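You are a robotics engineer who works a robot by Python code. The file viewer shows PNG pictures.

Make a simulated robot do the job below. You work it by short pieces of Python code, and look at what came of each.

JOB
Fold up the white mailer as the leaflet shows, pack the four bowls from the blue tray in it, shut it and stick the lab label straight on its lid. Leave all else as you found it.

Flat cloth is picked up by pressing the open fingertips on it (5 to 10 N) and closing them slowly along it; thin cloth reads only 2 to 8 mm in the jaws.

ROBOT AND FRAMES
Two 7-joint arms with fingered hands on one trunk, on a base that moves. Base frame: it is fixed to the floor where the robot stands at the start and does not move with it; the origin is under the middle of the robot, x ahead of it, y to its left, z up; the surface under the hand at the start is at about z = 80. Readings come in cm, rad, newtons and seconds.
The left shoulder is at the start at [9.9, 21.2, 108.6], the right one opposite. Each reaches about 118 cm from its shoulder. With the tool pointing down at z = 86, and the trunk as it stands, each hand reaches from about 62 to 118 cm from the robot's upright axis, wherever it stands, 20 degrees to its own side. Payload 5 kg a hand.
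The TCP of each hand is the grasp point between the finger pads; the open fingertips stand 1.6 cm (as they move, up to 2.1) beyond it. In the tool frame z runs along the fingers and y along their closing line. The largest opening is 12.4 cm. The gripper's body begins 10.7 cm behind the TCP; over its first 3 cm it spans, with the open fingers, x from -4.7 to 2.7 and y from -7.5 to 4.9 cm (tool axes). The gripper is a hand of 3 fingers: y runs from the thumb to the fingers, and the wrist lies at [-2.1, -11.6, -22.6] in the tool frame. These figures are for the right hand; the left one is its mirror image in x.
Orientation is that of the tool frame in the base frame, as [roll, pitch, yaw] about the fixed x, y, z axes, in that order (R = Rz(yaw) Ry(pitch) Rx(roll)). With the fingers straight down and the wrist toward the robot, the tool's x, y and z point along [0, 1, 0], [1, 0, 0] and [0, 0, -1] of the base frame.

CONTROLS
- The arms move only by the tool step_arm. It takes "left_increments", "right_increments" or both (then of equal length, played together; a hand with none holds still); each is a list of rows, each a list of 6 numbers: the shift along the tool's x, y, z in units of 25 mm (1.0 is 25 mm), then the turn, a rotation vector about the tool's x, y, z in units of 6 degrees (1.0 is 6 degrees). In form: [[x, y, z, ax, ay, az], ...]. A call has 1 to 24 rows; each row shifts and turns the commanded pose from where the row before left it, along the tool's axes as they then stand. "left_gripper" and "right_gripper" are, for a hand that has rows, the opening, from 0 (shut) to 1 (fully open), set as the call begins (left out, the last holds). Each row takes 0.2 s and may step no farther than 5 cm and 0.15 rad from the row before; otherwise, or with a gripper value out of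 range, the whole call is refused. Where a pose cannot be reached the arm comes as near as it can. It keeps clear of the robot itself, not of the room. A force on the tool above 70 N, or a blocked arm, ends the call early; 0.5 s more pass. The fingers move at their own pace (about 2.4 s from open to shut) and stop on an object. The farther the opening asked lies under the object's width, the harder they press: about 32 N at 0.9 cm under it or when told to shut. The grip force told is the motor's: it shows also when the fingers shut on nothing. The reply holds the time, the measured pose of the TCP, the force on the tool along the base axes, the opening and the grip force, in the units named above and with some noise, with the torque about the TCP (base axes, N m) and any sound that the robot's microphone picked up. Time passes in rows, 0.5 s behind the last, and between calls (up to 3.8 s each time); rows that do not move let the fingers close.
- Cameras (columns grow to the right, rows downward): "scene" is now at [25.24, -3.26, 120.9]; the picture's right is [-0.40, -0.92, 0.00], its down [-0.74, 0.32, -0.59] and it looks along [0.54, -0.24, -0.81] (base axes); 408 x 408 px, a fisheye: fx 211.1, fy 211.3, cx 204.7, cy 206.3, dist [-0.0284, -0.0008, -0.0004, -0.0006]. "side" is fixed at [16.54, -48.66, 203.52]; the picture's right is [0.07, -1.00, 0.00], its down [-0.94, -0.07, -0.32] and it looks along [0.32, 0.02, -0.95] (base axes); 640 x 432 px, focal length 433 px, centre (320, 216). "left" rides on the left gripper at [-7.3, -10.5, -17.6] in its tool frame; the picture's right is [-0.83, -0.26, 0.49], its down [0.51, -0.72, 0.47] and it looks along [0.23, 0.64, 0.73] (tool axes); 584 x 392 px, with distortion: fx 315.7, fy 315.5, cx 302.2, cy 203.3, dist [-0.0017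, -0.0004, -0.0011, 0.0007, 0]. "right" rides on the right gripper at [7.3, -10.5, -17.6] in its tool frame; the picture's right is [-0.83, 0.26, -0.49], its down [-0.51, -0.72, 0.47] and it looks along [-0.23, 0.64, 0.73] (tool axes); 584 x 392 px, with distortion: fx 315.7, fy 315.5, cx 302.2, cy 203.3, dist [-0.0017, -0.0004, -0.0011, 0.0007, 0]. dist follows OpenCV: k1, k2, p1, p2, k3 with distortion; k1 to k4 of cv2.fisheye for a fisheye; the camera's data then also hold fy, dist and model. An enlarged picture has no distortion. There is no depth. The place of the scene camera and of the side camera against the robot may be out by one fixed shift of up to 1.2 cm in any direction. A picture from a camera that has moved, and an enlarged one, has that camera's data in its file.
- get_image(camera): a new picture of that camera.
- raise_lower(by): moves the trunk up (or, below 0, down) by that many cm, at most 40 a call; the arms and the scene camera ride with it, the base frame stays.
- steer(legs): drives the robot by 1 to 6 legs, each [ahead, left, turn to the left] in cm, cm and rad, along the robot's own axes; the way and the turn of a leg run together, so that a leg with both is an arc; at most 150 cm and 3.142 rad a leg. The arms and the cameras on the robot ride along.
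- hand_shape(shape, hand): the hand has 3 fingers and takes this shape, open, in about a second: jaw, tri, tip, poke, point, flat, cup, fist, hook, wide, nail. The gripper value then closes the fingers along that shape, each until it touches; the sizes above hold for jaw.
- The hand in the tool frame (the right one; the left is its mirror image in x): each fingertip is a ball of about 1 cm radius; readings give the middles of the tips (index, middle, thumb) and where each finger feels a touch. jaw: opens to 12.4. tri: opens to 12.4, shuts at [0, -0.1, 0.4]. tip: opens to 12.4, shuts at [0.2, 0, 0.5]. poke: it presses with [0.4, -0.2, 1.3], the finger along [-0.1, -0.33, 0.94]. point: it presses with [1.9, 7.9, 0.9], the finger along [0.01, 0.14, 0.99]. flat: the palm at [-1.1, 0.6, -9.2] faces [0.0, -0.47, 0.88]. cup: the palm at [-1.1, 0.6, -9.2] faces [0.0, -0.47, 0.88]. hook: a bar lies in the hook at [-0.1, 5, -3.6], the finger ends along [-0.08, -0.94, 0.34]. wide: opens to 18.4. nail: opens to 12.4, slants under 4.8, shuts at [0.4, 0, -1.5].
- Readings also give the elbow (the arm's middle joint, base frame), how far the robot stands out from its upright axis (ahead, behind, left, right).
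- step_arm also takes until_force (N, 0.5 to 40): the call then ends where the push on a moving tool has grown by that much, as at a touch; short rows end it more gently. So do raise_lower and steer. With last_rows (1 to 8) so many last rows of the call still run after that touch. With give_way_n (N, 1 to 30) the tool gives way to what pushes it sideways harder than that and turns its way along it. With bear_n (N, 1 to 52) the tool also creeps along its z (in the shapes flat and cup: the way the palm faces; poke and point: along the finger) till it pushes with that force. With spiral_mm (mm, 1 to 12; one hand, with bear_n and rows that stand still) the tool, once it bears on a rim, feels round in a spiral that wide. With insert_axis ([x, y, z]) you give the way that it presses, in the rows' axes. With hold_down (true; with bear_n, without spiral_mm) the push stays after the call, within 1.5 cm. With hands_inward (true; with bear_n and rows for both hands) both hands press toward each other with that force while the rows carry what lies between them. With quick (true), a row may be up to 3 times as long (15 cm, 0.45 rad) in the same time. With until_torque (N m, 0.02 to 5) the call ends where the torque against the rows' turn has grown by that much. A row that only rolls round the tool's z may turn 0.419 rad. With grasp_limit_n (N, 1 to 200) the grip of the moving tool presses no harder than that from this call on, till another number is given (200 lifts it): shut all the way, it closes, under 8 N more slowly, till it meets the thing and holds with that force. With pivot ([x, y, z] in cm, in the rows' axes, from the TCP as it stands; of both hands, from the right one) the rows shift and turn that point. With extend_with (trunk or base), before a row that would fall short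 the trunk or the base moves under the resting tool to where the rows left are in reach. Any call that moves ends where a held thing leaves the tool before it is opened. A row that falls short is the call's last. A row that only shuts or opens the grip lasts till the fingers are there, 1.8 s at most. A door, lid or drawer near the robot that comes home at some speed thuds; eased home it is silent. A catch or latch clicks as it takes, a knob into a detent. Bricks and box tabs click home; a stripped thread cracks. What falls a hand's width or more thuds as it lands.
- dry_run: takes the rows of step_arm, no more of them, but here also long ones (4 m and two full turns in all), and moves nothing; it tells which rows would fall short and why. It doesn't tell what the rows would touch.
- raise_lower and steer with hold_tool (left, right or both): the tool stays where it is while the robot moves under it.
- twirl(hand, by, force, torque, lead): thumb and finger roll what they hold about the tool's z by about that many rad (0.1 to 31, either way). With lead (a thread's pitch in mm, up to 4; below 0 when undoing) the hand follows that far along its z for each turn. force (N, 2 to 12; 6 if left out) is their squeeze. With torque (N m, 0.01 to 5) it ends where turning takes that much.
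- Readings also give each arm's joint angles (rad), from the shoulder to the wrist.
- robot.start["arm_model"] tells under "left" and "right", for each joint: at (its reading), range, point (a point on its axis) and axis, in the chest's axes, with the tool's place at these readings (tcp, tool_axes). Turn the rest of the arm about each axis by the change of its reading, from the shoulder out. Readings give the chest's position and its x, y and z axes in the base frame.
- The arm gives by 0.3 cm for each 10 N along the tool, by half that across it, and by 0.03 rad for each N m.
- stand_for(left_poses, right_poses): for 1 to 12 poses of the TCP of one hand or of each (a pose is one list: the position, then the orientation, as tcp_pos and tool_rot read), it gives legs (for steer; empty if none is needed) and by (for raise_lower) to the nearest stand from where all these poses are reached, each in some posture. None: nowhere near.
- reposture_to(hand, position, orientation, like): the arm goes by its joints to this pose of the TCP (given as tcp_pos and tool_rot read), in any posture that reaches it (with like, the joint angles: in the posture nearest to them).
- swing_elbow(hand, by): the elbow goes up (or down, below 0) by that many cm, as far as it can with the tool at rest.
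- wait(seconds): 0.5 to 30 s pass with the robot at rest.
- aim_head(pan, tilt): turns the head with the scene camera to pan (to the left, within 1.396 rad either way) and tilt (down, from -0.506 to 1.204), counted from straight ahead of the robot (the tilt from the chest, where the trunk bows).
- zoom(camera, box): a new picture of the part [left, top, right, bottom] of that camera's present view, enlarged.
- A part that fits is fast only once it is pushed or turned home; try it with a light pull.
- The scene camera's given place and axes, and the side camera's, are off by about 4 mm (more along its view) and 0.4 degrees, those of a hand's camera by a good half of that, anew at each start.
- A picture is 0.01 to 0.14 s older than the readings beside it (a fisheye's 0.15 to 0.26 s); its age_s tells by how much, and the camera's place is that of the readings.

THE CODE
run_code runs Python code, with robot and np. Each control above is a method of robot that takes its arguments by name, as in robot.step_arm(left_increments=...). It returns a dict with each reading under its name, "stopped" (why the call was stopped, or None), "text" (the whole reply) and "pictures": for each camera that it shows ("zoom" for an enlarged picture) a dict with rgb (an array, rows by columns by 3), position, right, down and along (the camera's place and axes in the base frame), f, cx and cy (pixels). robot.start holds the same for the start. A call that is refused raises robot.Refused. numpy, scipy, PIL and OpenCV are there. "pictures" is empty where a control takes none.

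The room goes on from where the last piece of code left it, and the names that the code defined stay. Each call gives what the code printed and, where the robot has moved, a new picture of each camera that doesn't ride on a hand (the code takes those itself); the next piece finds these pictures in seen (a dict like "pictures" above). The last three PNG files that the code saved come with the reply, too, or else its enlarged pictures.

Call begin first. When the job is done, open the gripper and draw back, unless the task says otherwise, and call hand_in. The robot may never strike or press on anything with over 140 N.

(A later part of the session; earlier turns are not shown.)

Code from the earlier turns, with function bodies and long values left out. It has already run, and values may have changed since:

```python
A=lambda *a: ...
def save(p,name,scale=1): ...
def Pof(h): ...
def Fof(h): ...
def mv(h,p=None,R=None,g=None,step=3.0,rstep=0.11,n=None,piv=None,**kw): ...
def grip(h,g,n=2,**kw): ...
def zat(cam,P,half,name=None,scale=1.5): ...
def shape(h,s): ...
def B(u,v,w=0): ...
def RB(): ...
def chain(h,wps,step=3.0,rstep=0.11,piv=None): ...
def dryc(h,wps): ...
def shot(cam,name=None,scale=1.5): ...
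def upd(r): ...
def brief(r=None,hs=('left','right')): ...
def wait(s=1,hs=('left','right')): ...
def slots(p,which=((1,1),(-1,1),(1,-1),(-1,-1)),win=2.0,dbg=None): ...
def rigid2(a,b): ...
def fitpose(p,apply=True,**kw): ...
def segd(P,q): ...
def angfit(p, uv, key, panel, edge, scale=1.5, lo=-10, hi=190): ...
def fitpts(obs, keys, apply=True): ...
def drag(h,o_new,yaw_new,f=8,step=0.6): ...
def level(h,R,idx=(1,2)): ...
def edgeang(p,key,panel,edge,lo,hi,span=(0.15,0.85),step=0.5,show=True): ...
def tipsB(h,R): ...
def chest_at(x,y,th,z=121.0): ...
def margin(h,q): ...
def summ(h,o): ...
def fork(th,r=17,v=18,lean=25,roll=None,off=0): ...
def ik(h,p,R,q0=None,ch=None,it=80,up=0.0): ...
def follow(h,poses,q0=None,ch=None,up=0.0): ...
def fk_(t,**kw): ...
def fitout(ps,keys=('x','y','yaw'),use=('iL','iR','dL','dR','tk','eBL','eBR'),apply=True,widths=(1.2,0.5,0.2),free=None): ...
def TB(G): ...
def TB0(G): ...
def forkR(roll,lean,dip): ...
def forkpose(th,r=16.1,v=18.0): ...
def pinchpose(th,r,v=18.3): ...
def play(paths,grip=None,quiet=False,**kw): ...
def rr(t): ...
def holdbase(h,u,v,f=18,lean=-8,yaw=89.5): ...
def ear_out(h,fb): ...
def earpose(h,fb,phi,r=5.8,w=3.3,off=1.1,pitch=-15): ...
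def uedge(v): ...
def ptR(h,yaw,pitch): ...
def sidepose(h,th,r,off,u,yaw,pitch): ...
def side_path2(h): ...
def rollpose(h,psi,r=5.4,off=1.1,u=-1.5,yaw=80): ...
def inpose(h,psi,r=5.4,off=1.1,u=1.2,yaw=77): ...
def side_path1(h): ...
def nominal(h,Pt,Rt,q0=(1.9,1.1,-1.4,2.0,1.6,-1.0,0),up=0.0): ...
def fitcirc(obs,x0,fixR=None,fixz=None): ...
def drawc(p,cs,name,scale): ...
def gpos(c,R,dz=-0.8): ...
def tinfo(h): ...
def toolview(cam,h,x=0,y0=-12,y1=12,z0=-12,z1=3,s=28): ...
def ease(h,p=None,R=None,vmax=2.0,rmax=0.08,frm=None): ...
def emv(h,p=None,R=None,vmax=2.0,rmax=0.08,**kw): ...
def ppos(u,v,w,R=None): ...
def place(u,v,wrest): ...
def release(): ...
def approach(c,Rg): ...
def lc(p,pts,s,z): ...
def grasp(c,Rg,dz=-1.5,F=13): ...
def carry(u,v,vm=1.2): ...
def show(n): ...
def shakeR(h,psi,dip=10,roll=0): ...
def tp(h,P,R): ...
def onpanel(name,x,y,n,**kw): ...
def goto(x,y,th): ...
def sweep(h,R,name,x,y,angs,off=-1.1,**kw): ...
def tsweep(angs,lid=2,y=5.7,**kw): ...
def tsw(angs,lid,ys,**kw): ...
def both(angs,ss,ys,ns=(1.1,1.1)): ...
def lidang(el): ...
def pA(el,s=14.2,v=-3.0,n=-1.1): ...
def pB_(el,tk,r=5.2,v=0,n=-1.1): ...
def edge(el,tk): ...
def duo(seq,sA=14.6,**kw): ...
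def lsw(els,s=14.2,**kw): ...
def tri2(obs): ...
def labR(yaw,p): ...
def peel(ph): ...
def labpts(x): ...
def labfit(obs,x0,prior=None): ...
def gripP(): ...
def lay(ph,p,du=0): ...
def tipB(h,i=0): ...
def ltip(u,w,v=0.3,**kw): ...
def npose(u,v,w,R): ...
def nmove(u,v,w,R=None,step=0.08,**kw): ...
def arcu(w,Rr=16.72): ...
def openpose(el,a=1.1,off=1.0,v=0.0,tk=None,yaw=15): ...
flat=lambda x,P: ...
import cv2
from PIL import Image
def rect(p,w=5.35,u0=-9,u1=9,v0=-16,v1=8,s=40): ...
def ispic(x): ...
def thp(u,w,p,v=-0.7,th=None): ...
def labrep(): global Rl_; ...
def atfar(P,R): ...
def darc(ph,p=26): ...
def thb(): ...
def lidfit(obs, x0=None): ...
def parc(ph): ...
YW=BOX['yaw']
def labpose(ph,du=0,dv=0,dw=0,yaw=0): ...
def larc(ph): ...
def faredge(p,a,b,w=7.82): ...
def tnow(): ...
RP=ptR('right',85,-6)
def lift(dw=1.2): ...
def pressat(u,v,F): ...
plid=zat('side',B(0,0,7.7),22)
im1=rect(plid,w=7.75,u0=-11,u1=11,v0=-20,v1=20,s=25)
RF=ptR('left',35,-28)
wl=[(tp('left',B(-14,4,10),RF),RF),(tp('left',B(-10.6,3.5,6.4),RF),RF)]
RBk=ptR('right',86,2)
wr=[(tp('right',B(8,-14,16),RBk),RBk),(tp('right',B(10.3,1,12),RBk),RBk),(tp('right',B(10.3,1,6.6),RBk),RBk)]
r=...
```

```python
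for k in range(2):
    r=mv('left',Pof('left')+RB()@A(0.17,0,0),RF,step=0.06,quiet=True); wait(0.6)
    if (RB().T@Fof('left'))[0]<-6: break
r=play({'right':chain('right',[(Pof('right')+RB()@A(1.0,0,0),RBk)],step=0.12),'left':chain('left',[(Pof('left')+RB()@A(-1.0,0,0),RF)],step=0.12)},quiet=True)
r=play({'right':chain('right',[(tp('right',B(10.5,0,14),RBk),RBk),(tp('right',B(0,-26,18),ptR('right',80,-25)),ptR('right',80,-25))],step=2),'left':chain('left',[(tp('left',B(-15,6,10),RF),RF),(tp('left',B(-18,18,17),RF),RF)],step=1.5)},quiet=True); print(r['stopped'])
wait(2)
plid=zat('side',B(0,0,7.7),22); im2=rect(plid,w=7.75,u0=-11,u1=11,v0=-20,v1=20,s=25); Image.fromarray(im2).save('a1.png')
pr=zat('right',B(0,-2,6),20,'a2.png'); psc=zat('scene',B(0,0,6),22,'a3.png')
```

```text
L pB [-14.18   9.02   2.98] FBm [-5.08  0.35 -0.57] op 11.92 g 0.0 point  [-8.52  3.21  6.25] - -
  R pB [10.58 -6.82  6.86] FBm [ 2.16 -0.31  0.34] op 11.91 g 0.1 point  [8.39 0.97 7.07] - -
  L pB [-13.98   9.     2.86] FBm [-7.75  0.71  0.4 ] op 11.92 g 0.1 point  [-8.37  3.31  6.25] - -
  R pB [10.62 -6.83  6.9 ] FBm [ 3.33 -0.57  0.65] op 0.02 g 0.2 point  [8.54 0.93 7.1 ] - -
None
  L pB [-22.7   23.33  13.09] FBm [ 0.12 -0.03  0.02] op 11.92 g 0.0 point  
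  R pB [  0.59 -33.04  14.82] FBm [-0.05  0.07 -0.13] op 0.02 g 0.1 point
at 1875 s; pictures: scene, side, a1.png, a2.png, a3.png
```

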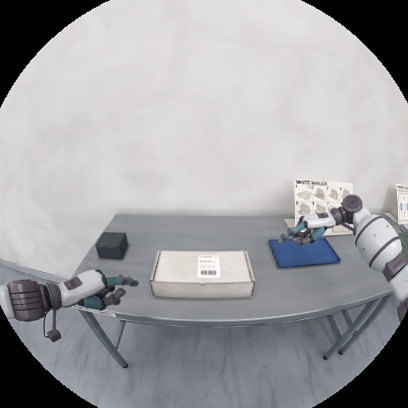

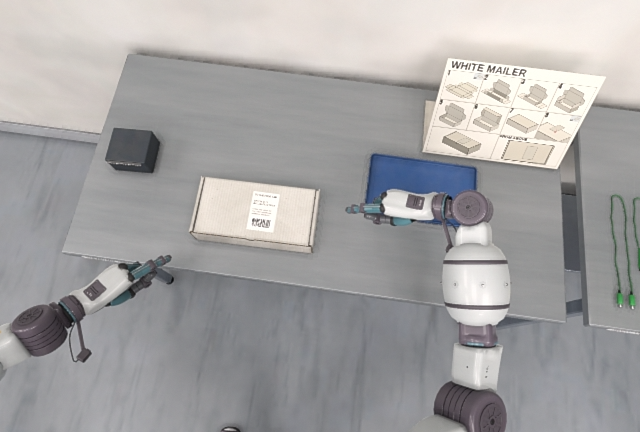

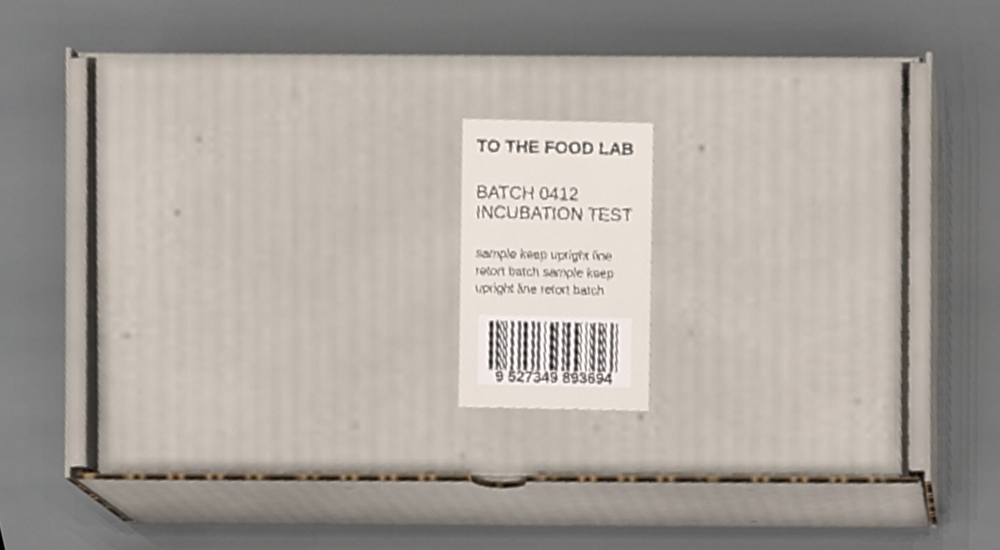

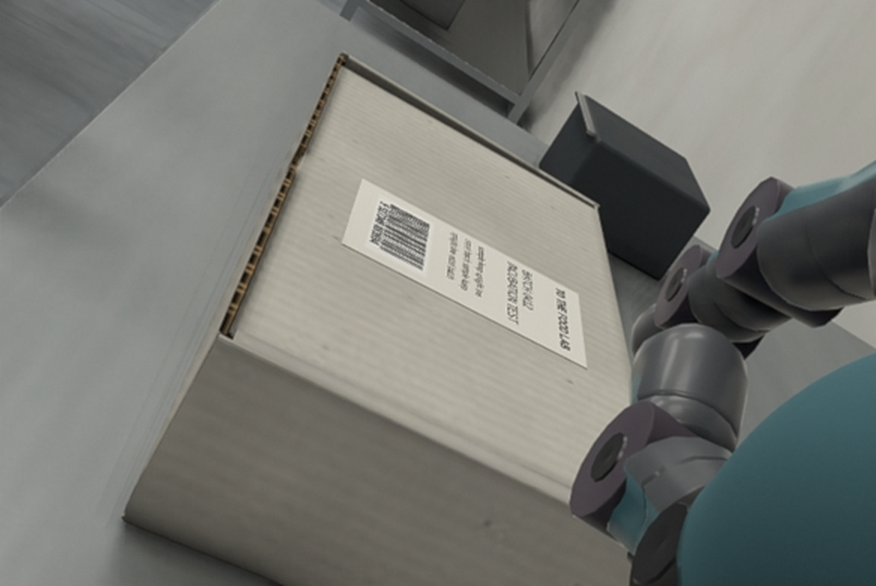

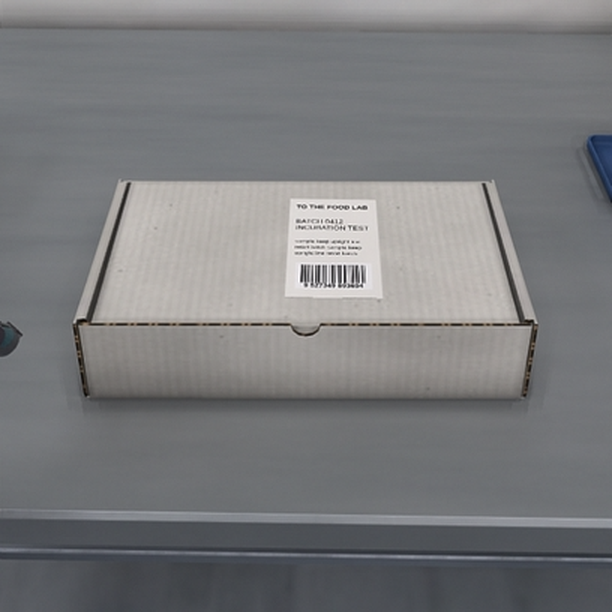

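```python
pa=zat('side',B(0,-2,8),12)
r=play({'right':chain('right',[(tp('right',B(7.4,-2.3,13),RP),RP),(tp('right',B(7.4,-2.3,9.6),RP),RP)],step=2)},quiet=True)
r=mv('right',tp('right',B(7.4,-2.3,8.85),RP),RP,step=0.12,quiet=True)
r=mv('right',Pof('right'),RP,n=10,bear_n=1.5,quiet=True); brief(hs=('right',))
r=mv('right',Pof('right')+RB()@A(-2.0,0,-0.04),RP,step=0.1,bear_n=1.5,quiet=True); print(r['stopped']); brief(hs=('right',))
lift(1.2)
r=play({'right':chain('right',[(tp('right',B(3,-4,13),RP),RP),(tp('right',B(0,-22,16),RP),RP)],step=2)},quiet=True)
pz=zat('side',B(0,-2,8),12,'a2.png'); save(pa,'a1.png') if False else Image.fromarray(cv2.resize(pa['rgb'],None,fx=1.5,fy=1.5,interpolation=cv2.INTER_CUBIC)).save('a1.png')
```

```text
R pB [  8.47 -10.16   7.88] FB [-0.2  -0.01 -0.4 ] op 11.92 g 0.1 point  [ 7.3  -2.32  7.92] - -
None
  R pB [  6.73 -10.23   7.77] FB [0.59 0.33 2.1 ] op 0.02 g 0.1 point  [ 5.53 -2.41  7.9 ] - -
at 1891 s; pictures: scene, side, a2.png, a1.png
```

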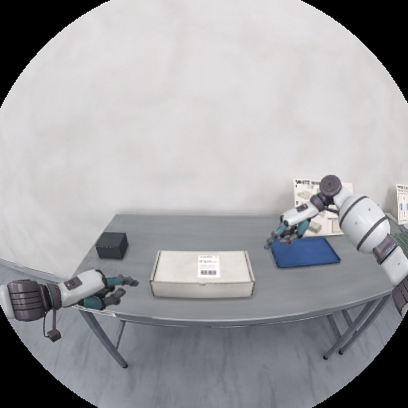

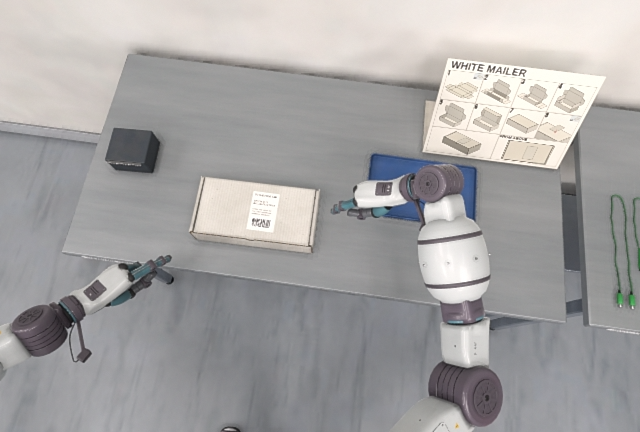

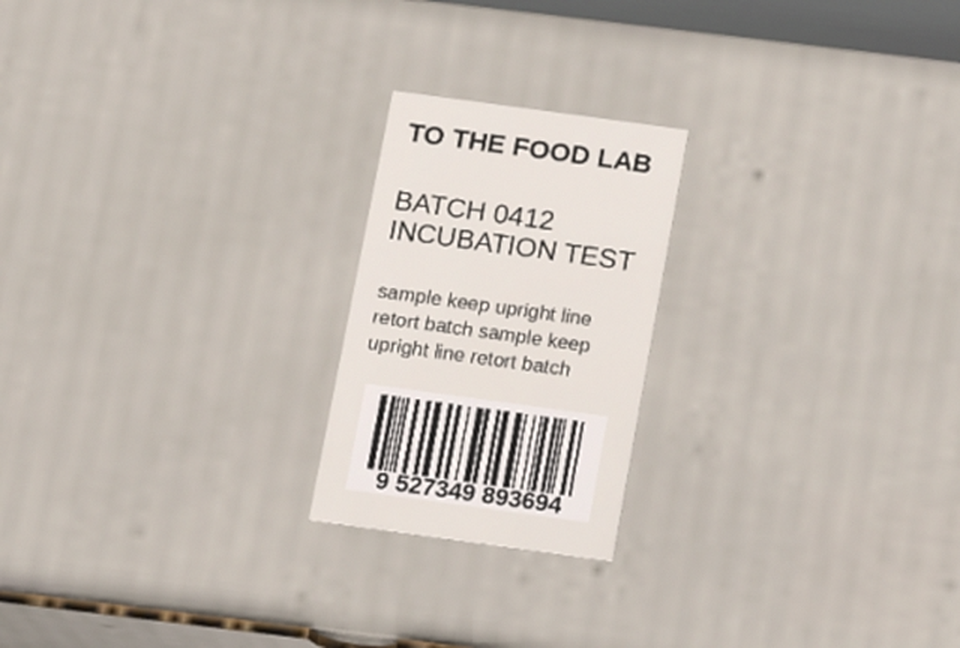

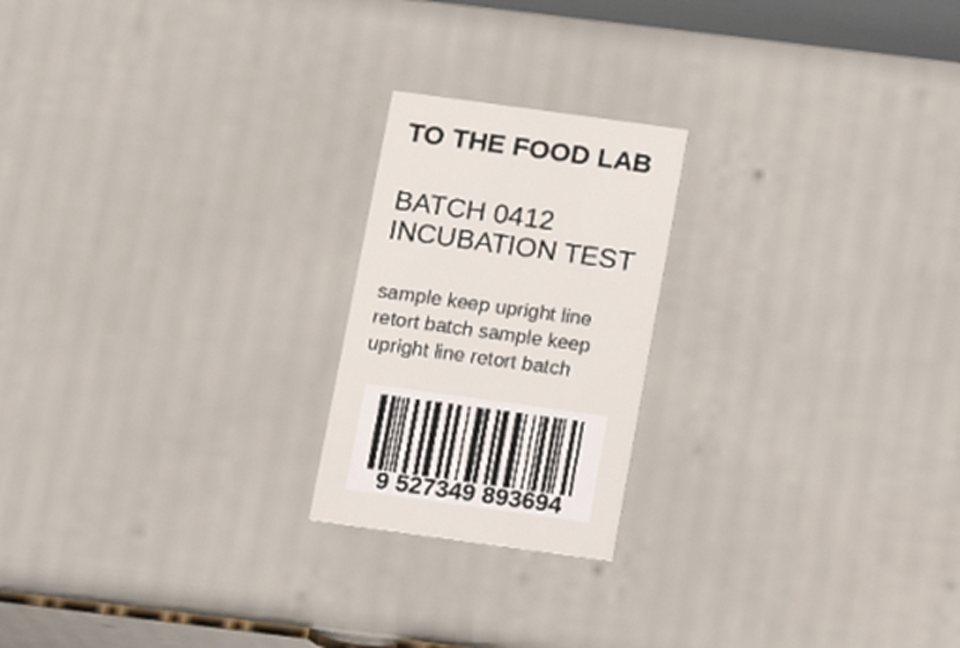

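```python
r=play({'right':chain('right',[(tp('right',B(0.4,-2.3,13),RP),RP)],step=2.5)},quiet=True)
pressat(0.4,-2.3,9)
r=play({'right':chain('right',[(tp('right',B(0,-4,14),RP),RP),(tp('right',B(-14,-24,24),ptR('right',50,-15)),ptR('right',50,-15))],step=2.5),'left':chain('left',[(tp('left',B(-20,22,24),RF),RF)],step=2)},quiet=True); print(r['stopped'])
shape('left','jaw'); shape('right','jaw')
grip('left',1.0,n=3); grip('right',1.0,n=3)
r=upd(robot.steer(legs=[[-12,0,0]])); print(r['stopped']); wait(5)
pn=shot('side','a2.png')
Image.fromarray(cv2.resize(robot.start['pictures']['side']['rgb'],None,fx=1.5,fy=1.5,interpolation=cv2.INTER_CUBIC)).save('a1.png')
psc=zat('scene',B(0,0,6),24,'a3.png')
```

```text
(0.4, -2.3) None [ 0.44 -2.12  8.54] [ 0.6 -1.9  7.7]
None
  L pB [-24.74  27.2   20.39] FBm [0.2  0.03 0.24] op 11.64 g 0.0 jaw  
  R pB [-17.27 -30.97  21.97] FBm [-0.03 -0.23 -0.05] op 11.51 g 0.1 jaw  
  L pB [-24.74  27.2   20.39] FBm [ 0.16 -0.19  0.08] op 11.64 g 0.1 jaw  
  R pB [-17.27 -30.97  21.97] FBm [ 0.07 -0.14  0.24] op 11.51 g 0.0 jaw  
None
  L pB [-36.61  27.38  20.45] FBm [ 0.01  0.03 -0.17] op 11.64 g 0.1 jaw  
  R pB [-29.18 -30.92  21.78] FBm [-0.04  0.03 -0.03] op 11.5 g 0.1 jaw
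at 1918 s; pictures: scene, side, a2.png, a1.png, a3.png
```

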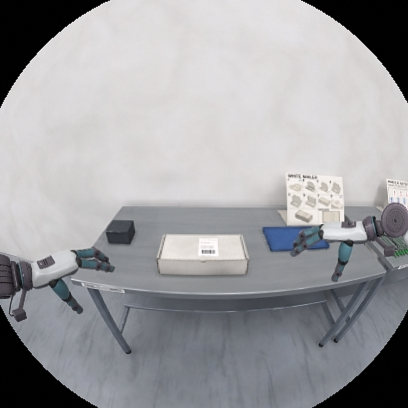

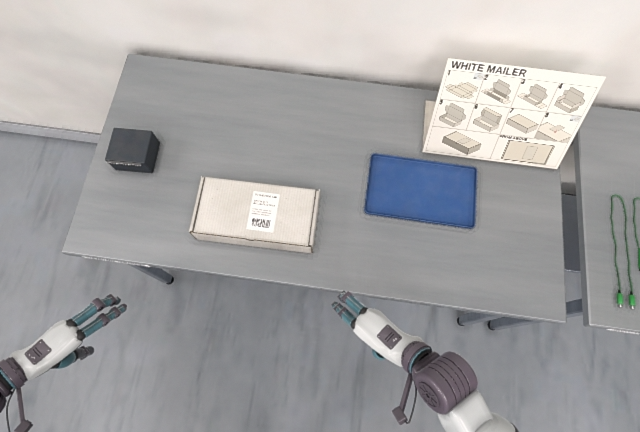

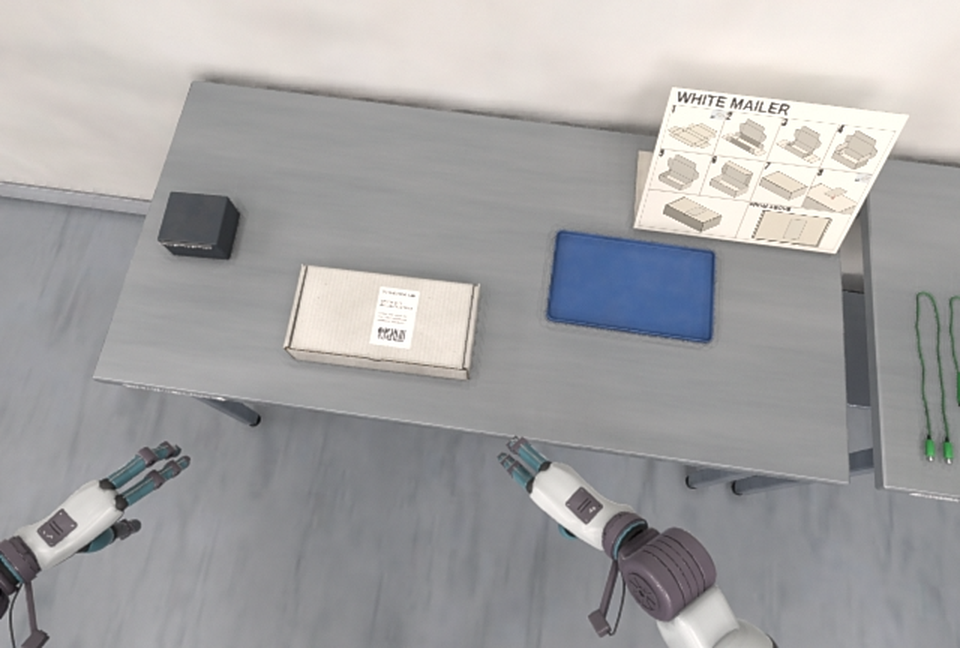

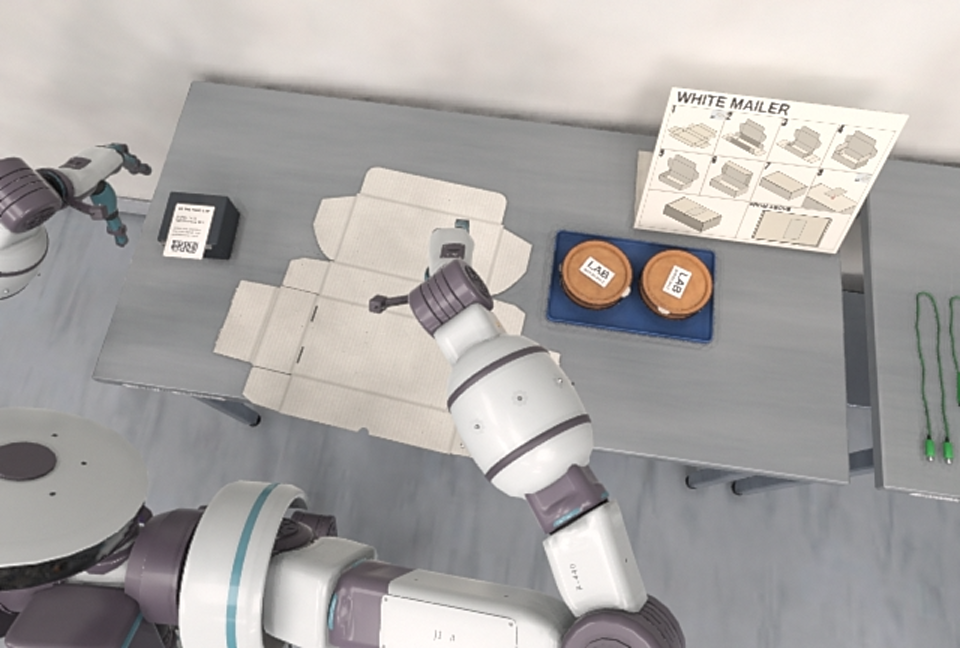

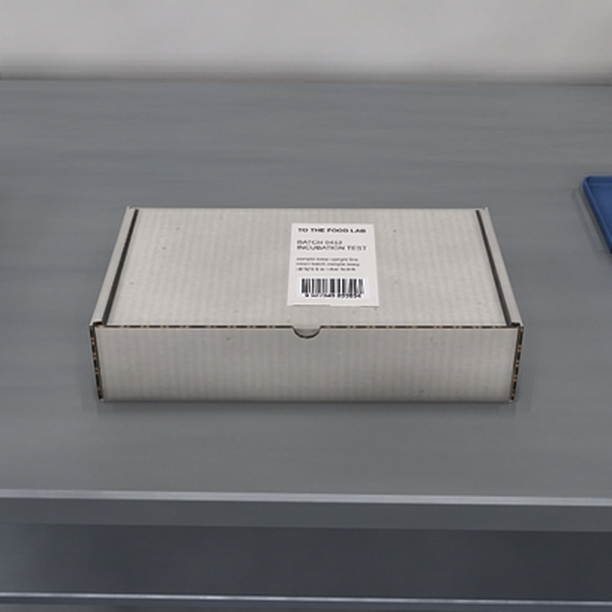

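Request:
hand_in()

```text
Handed in.
```

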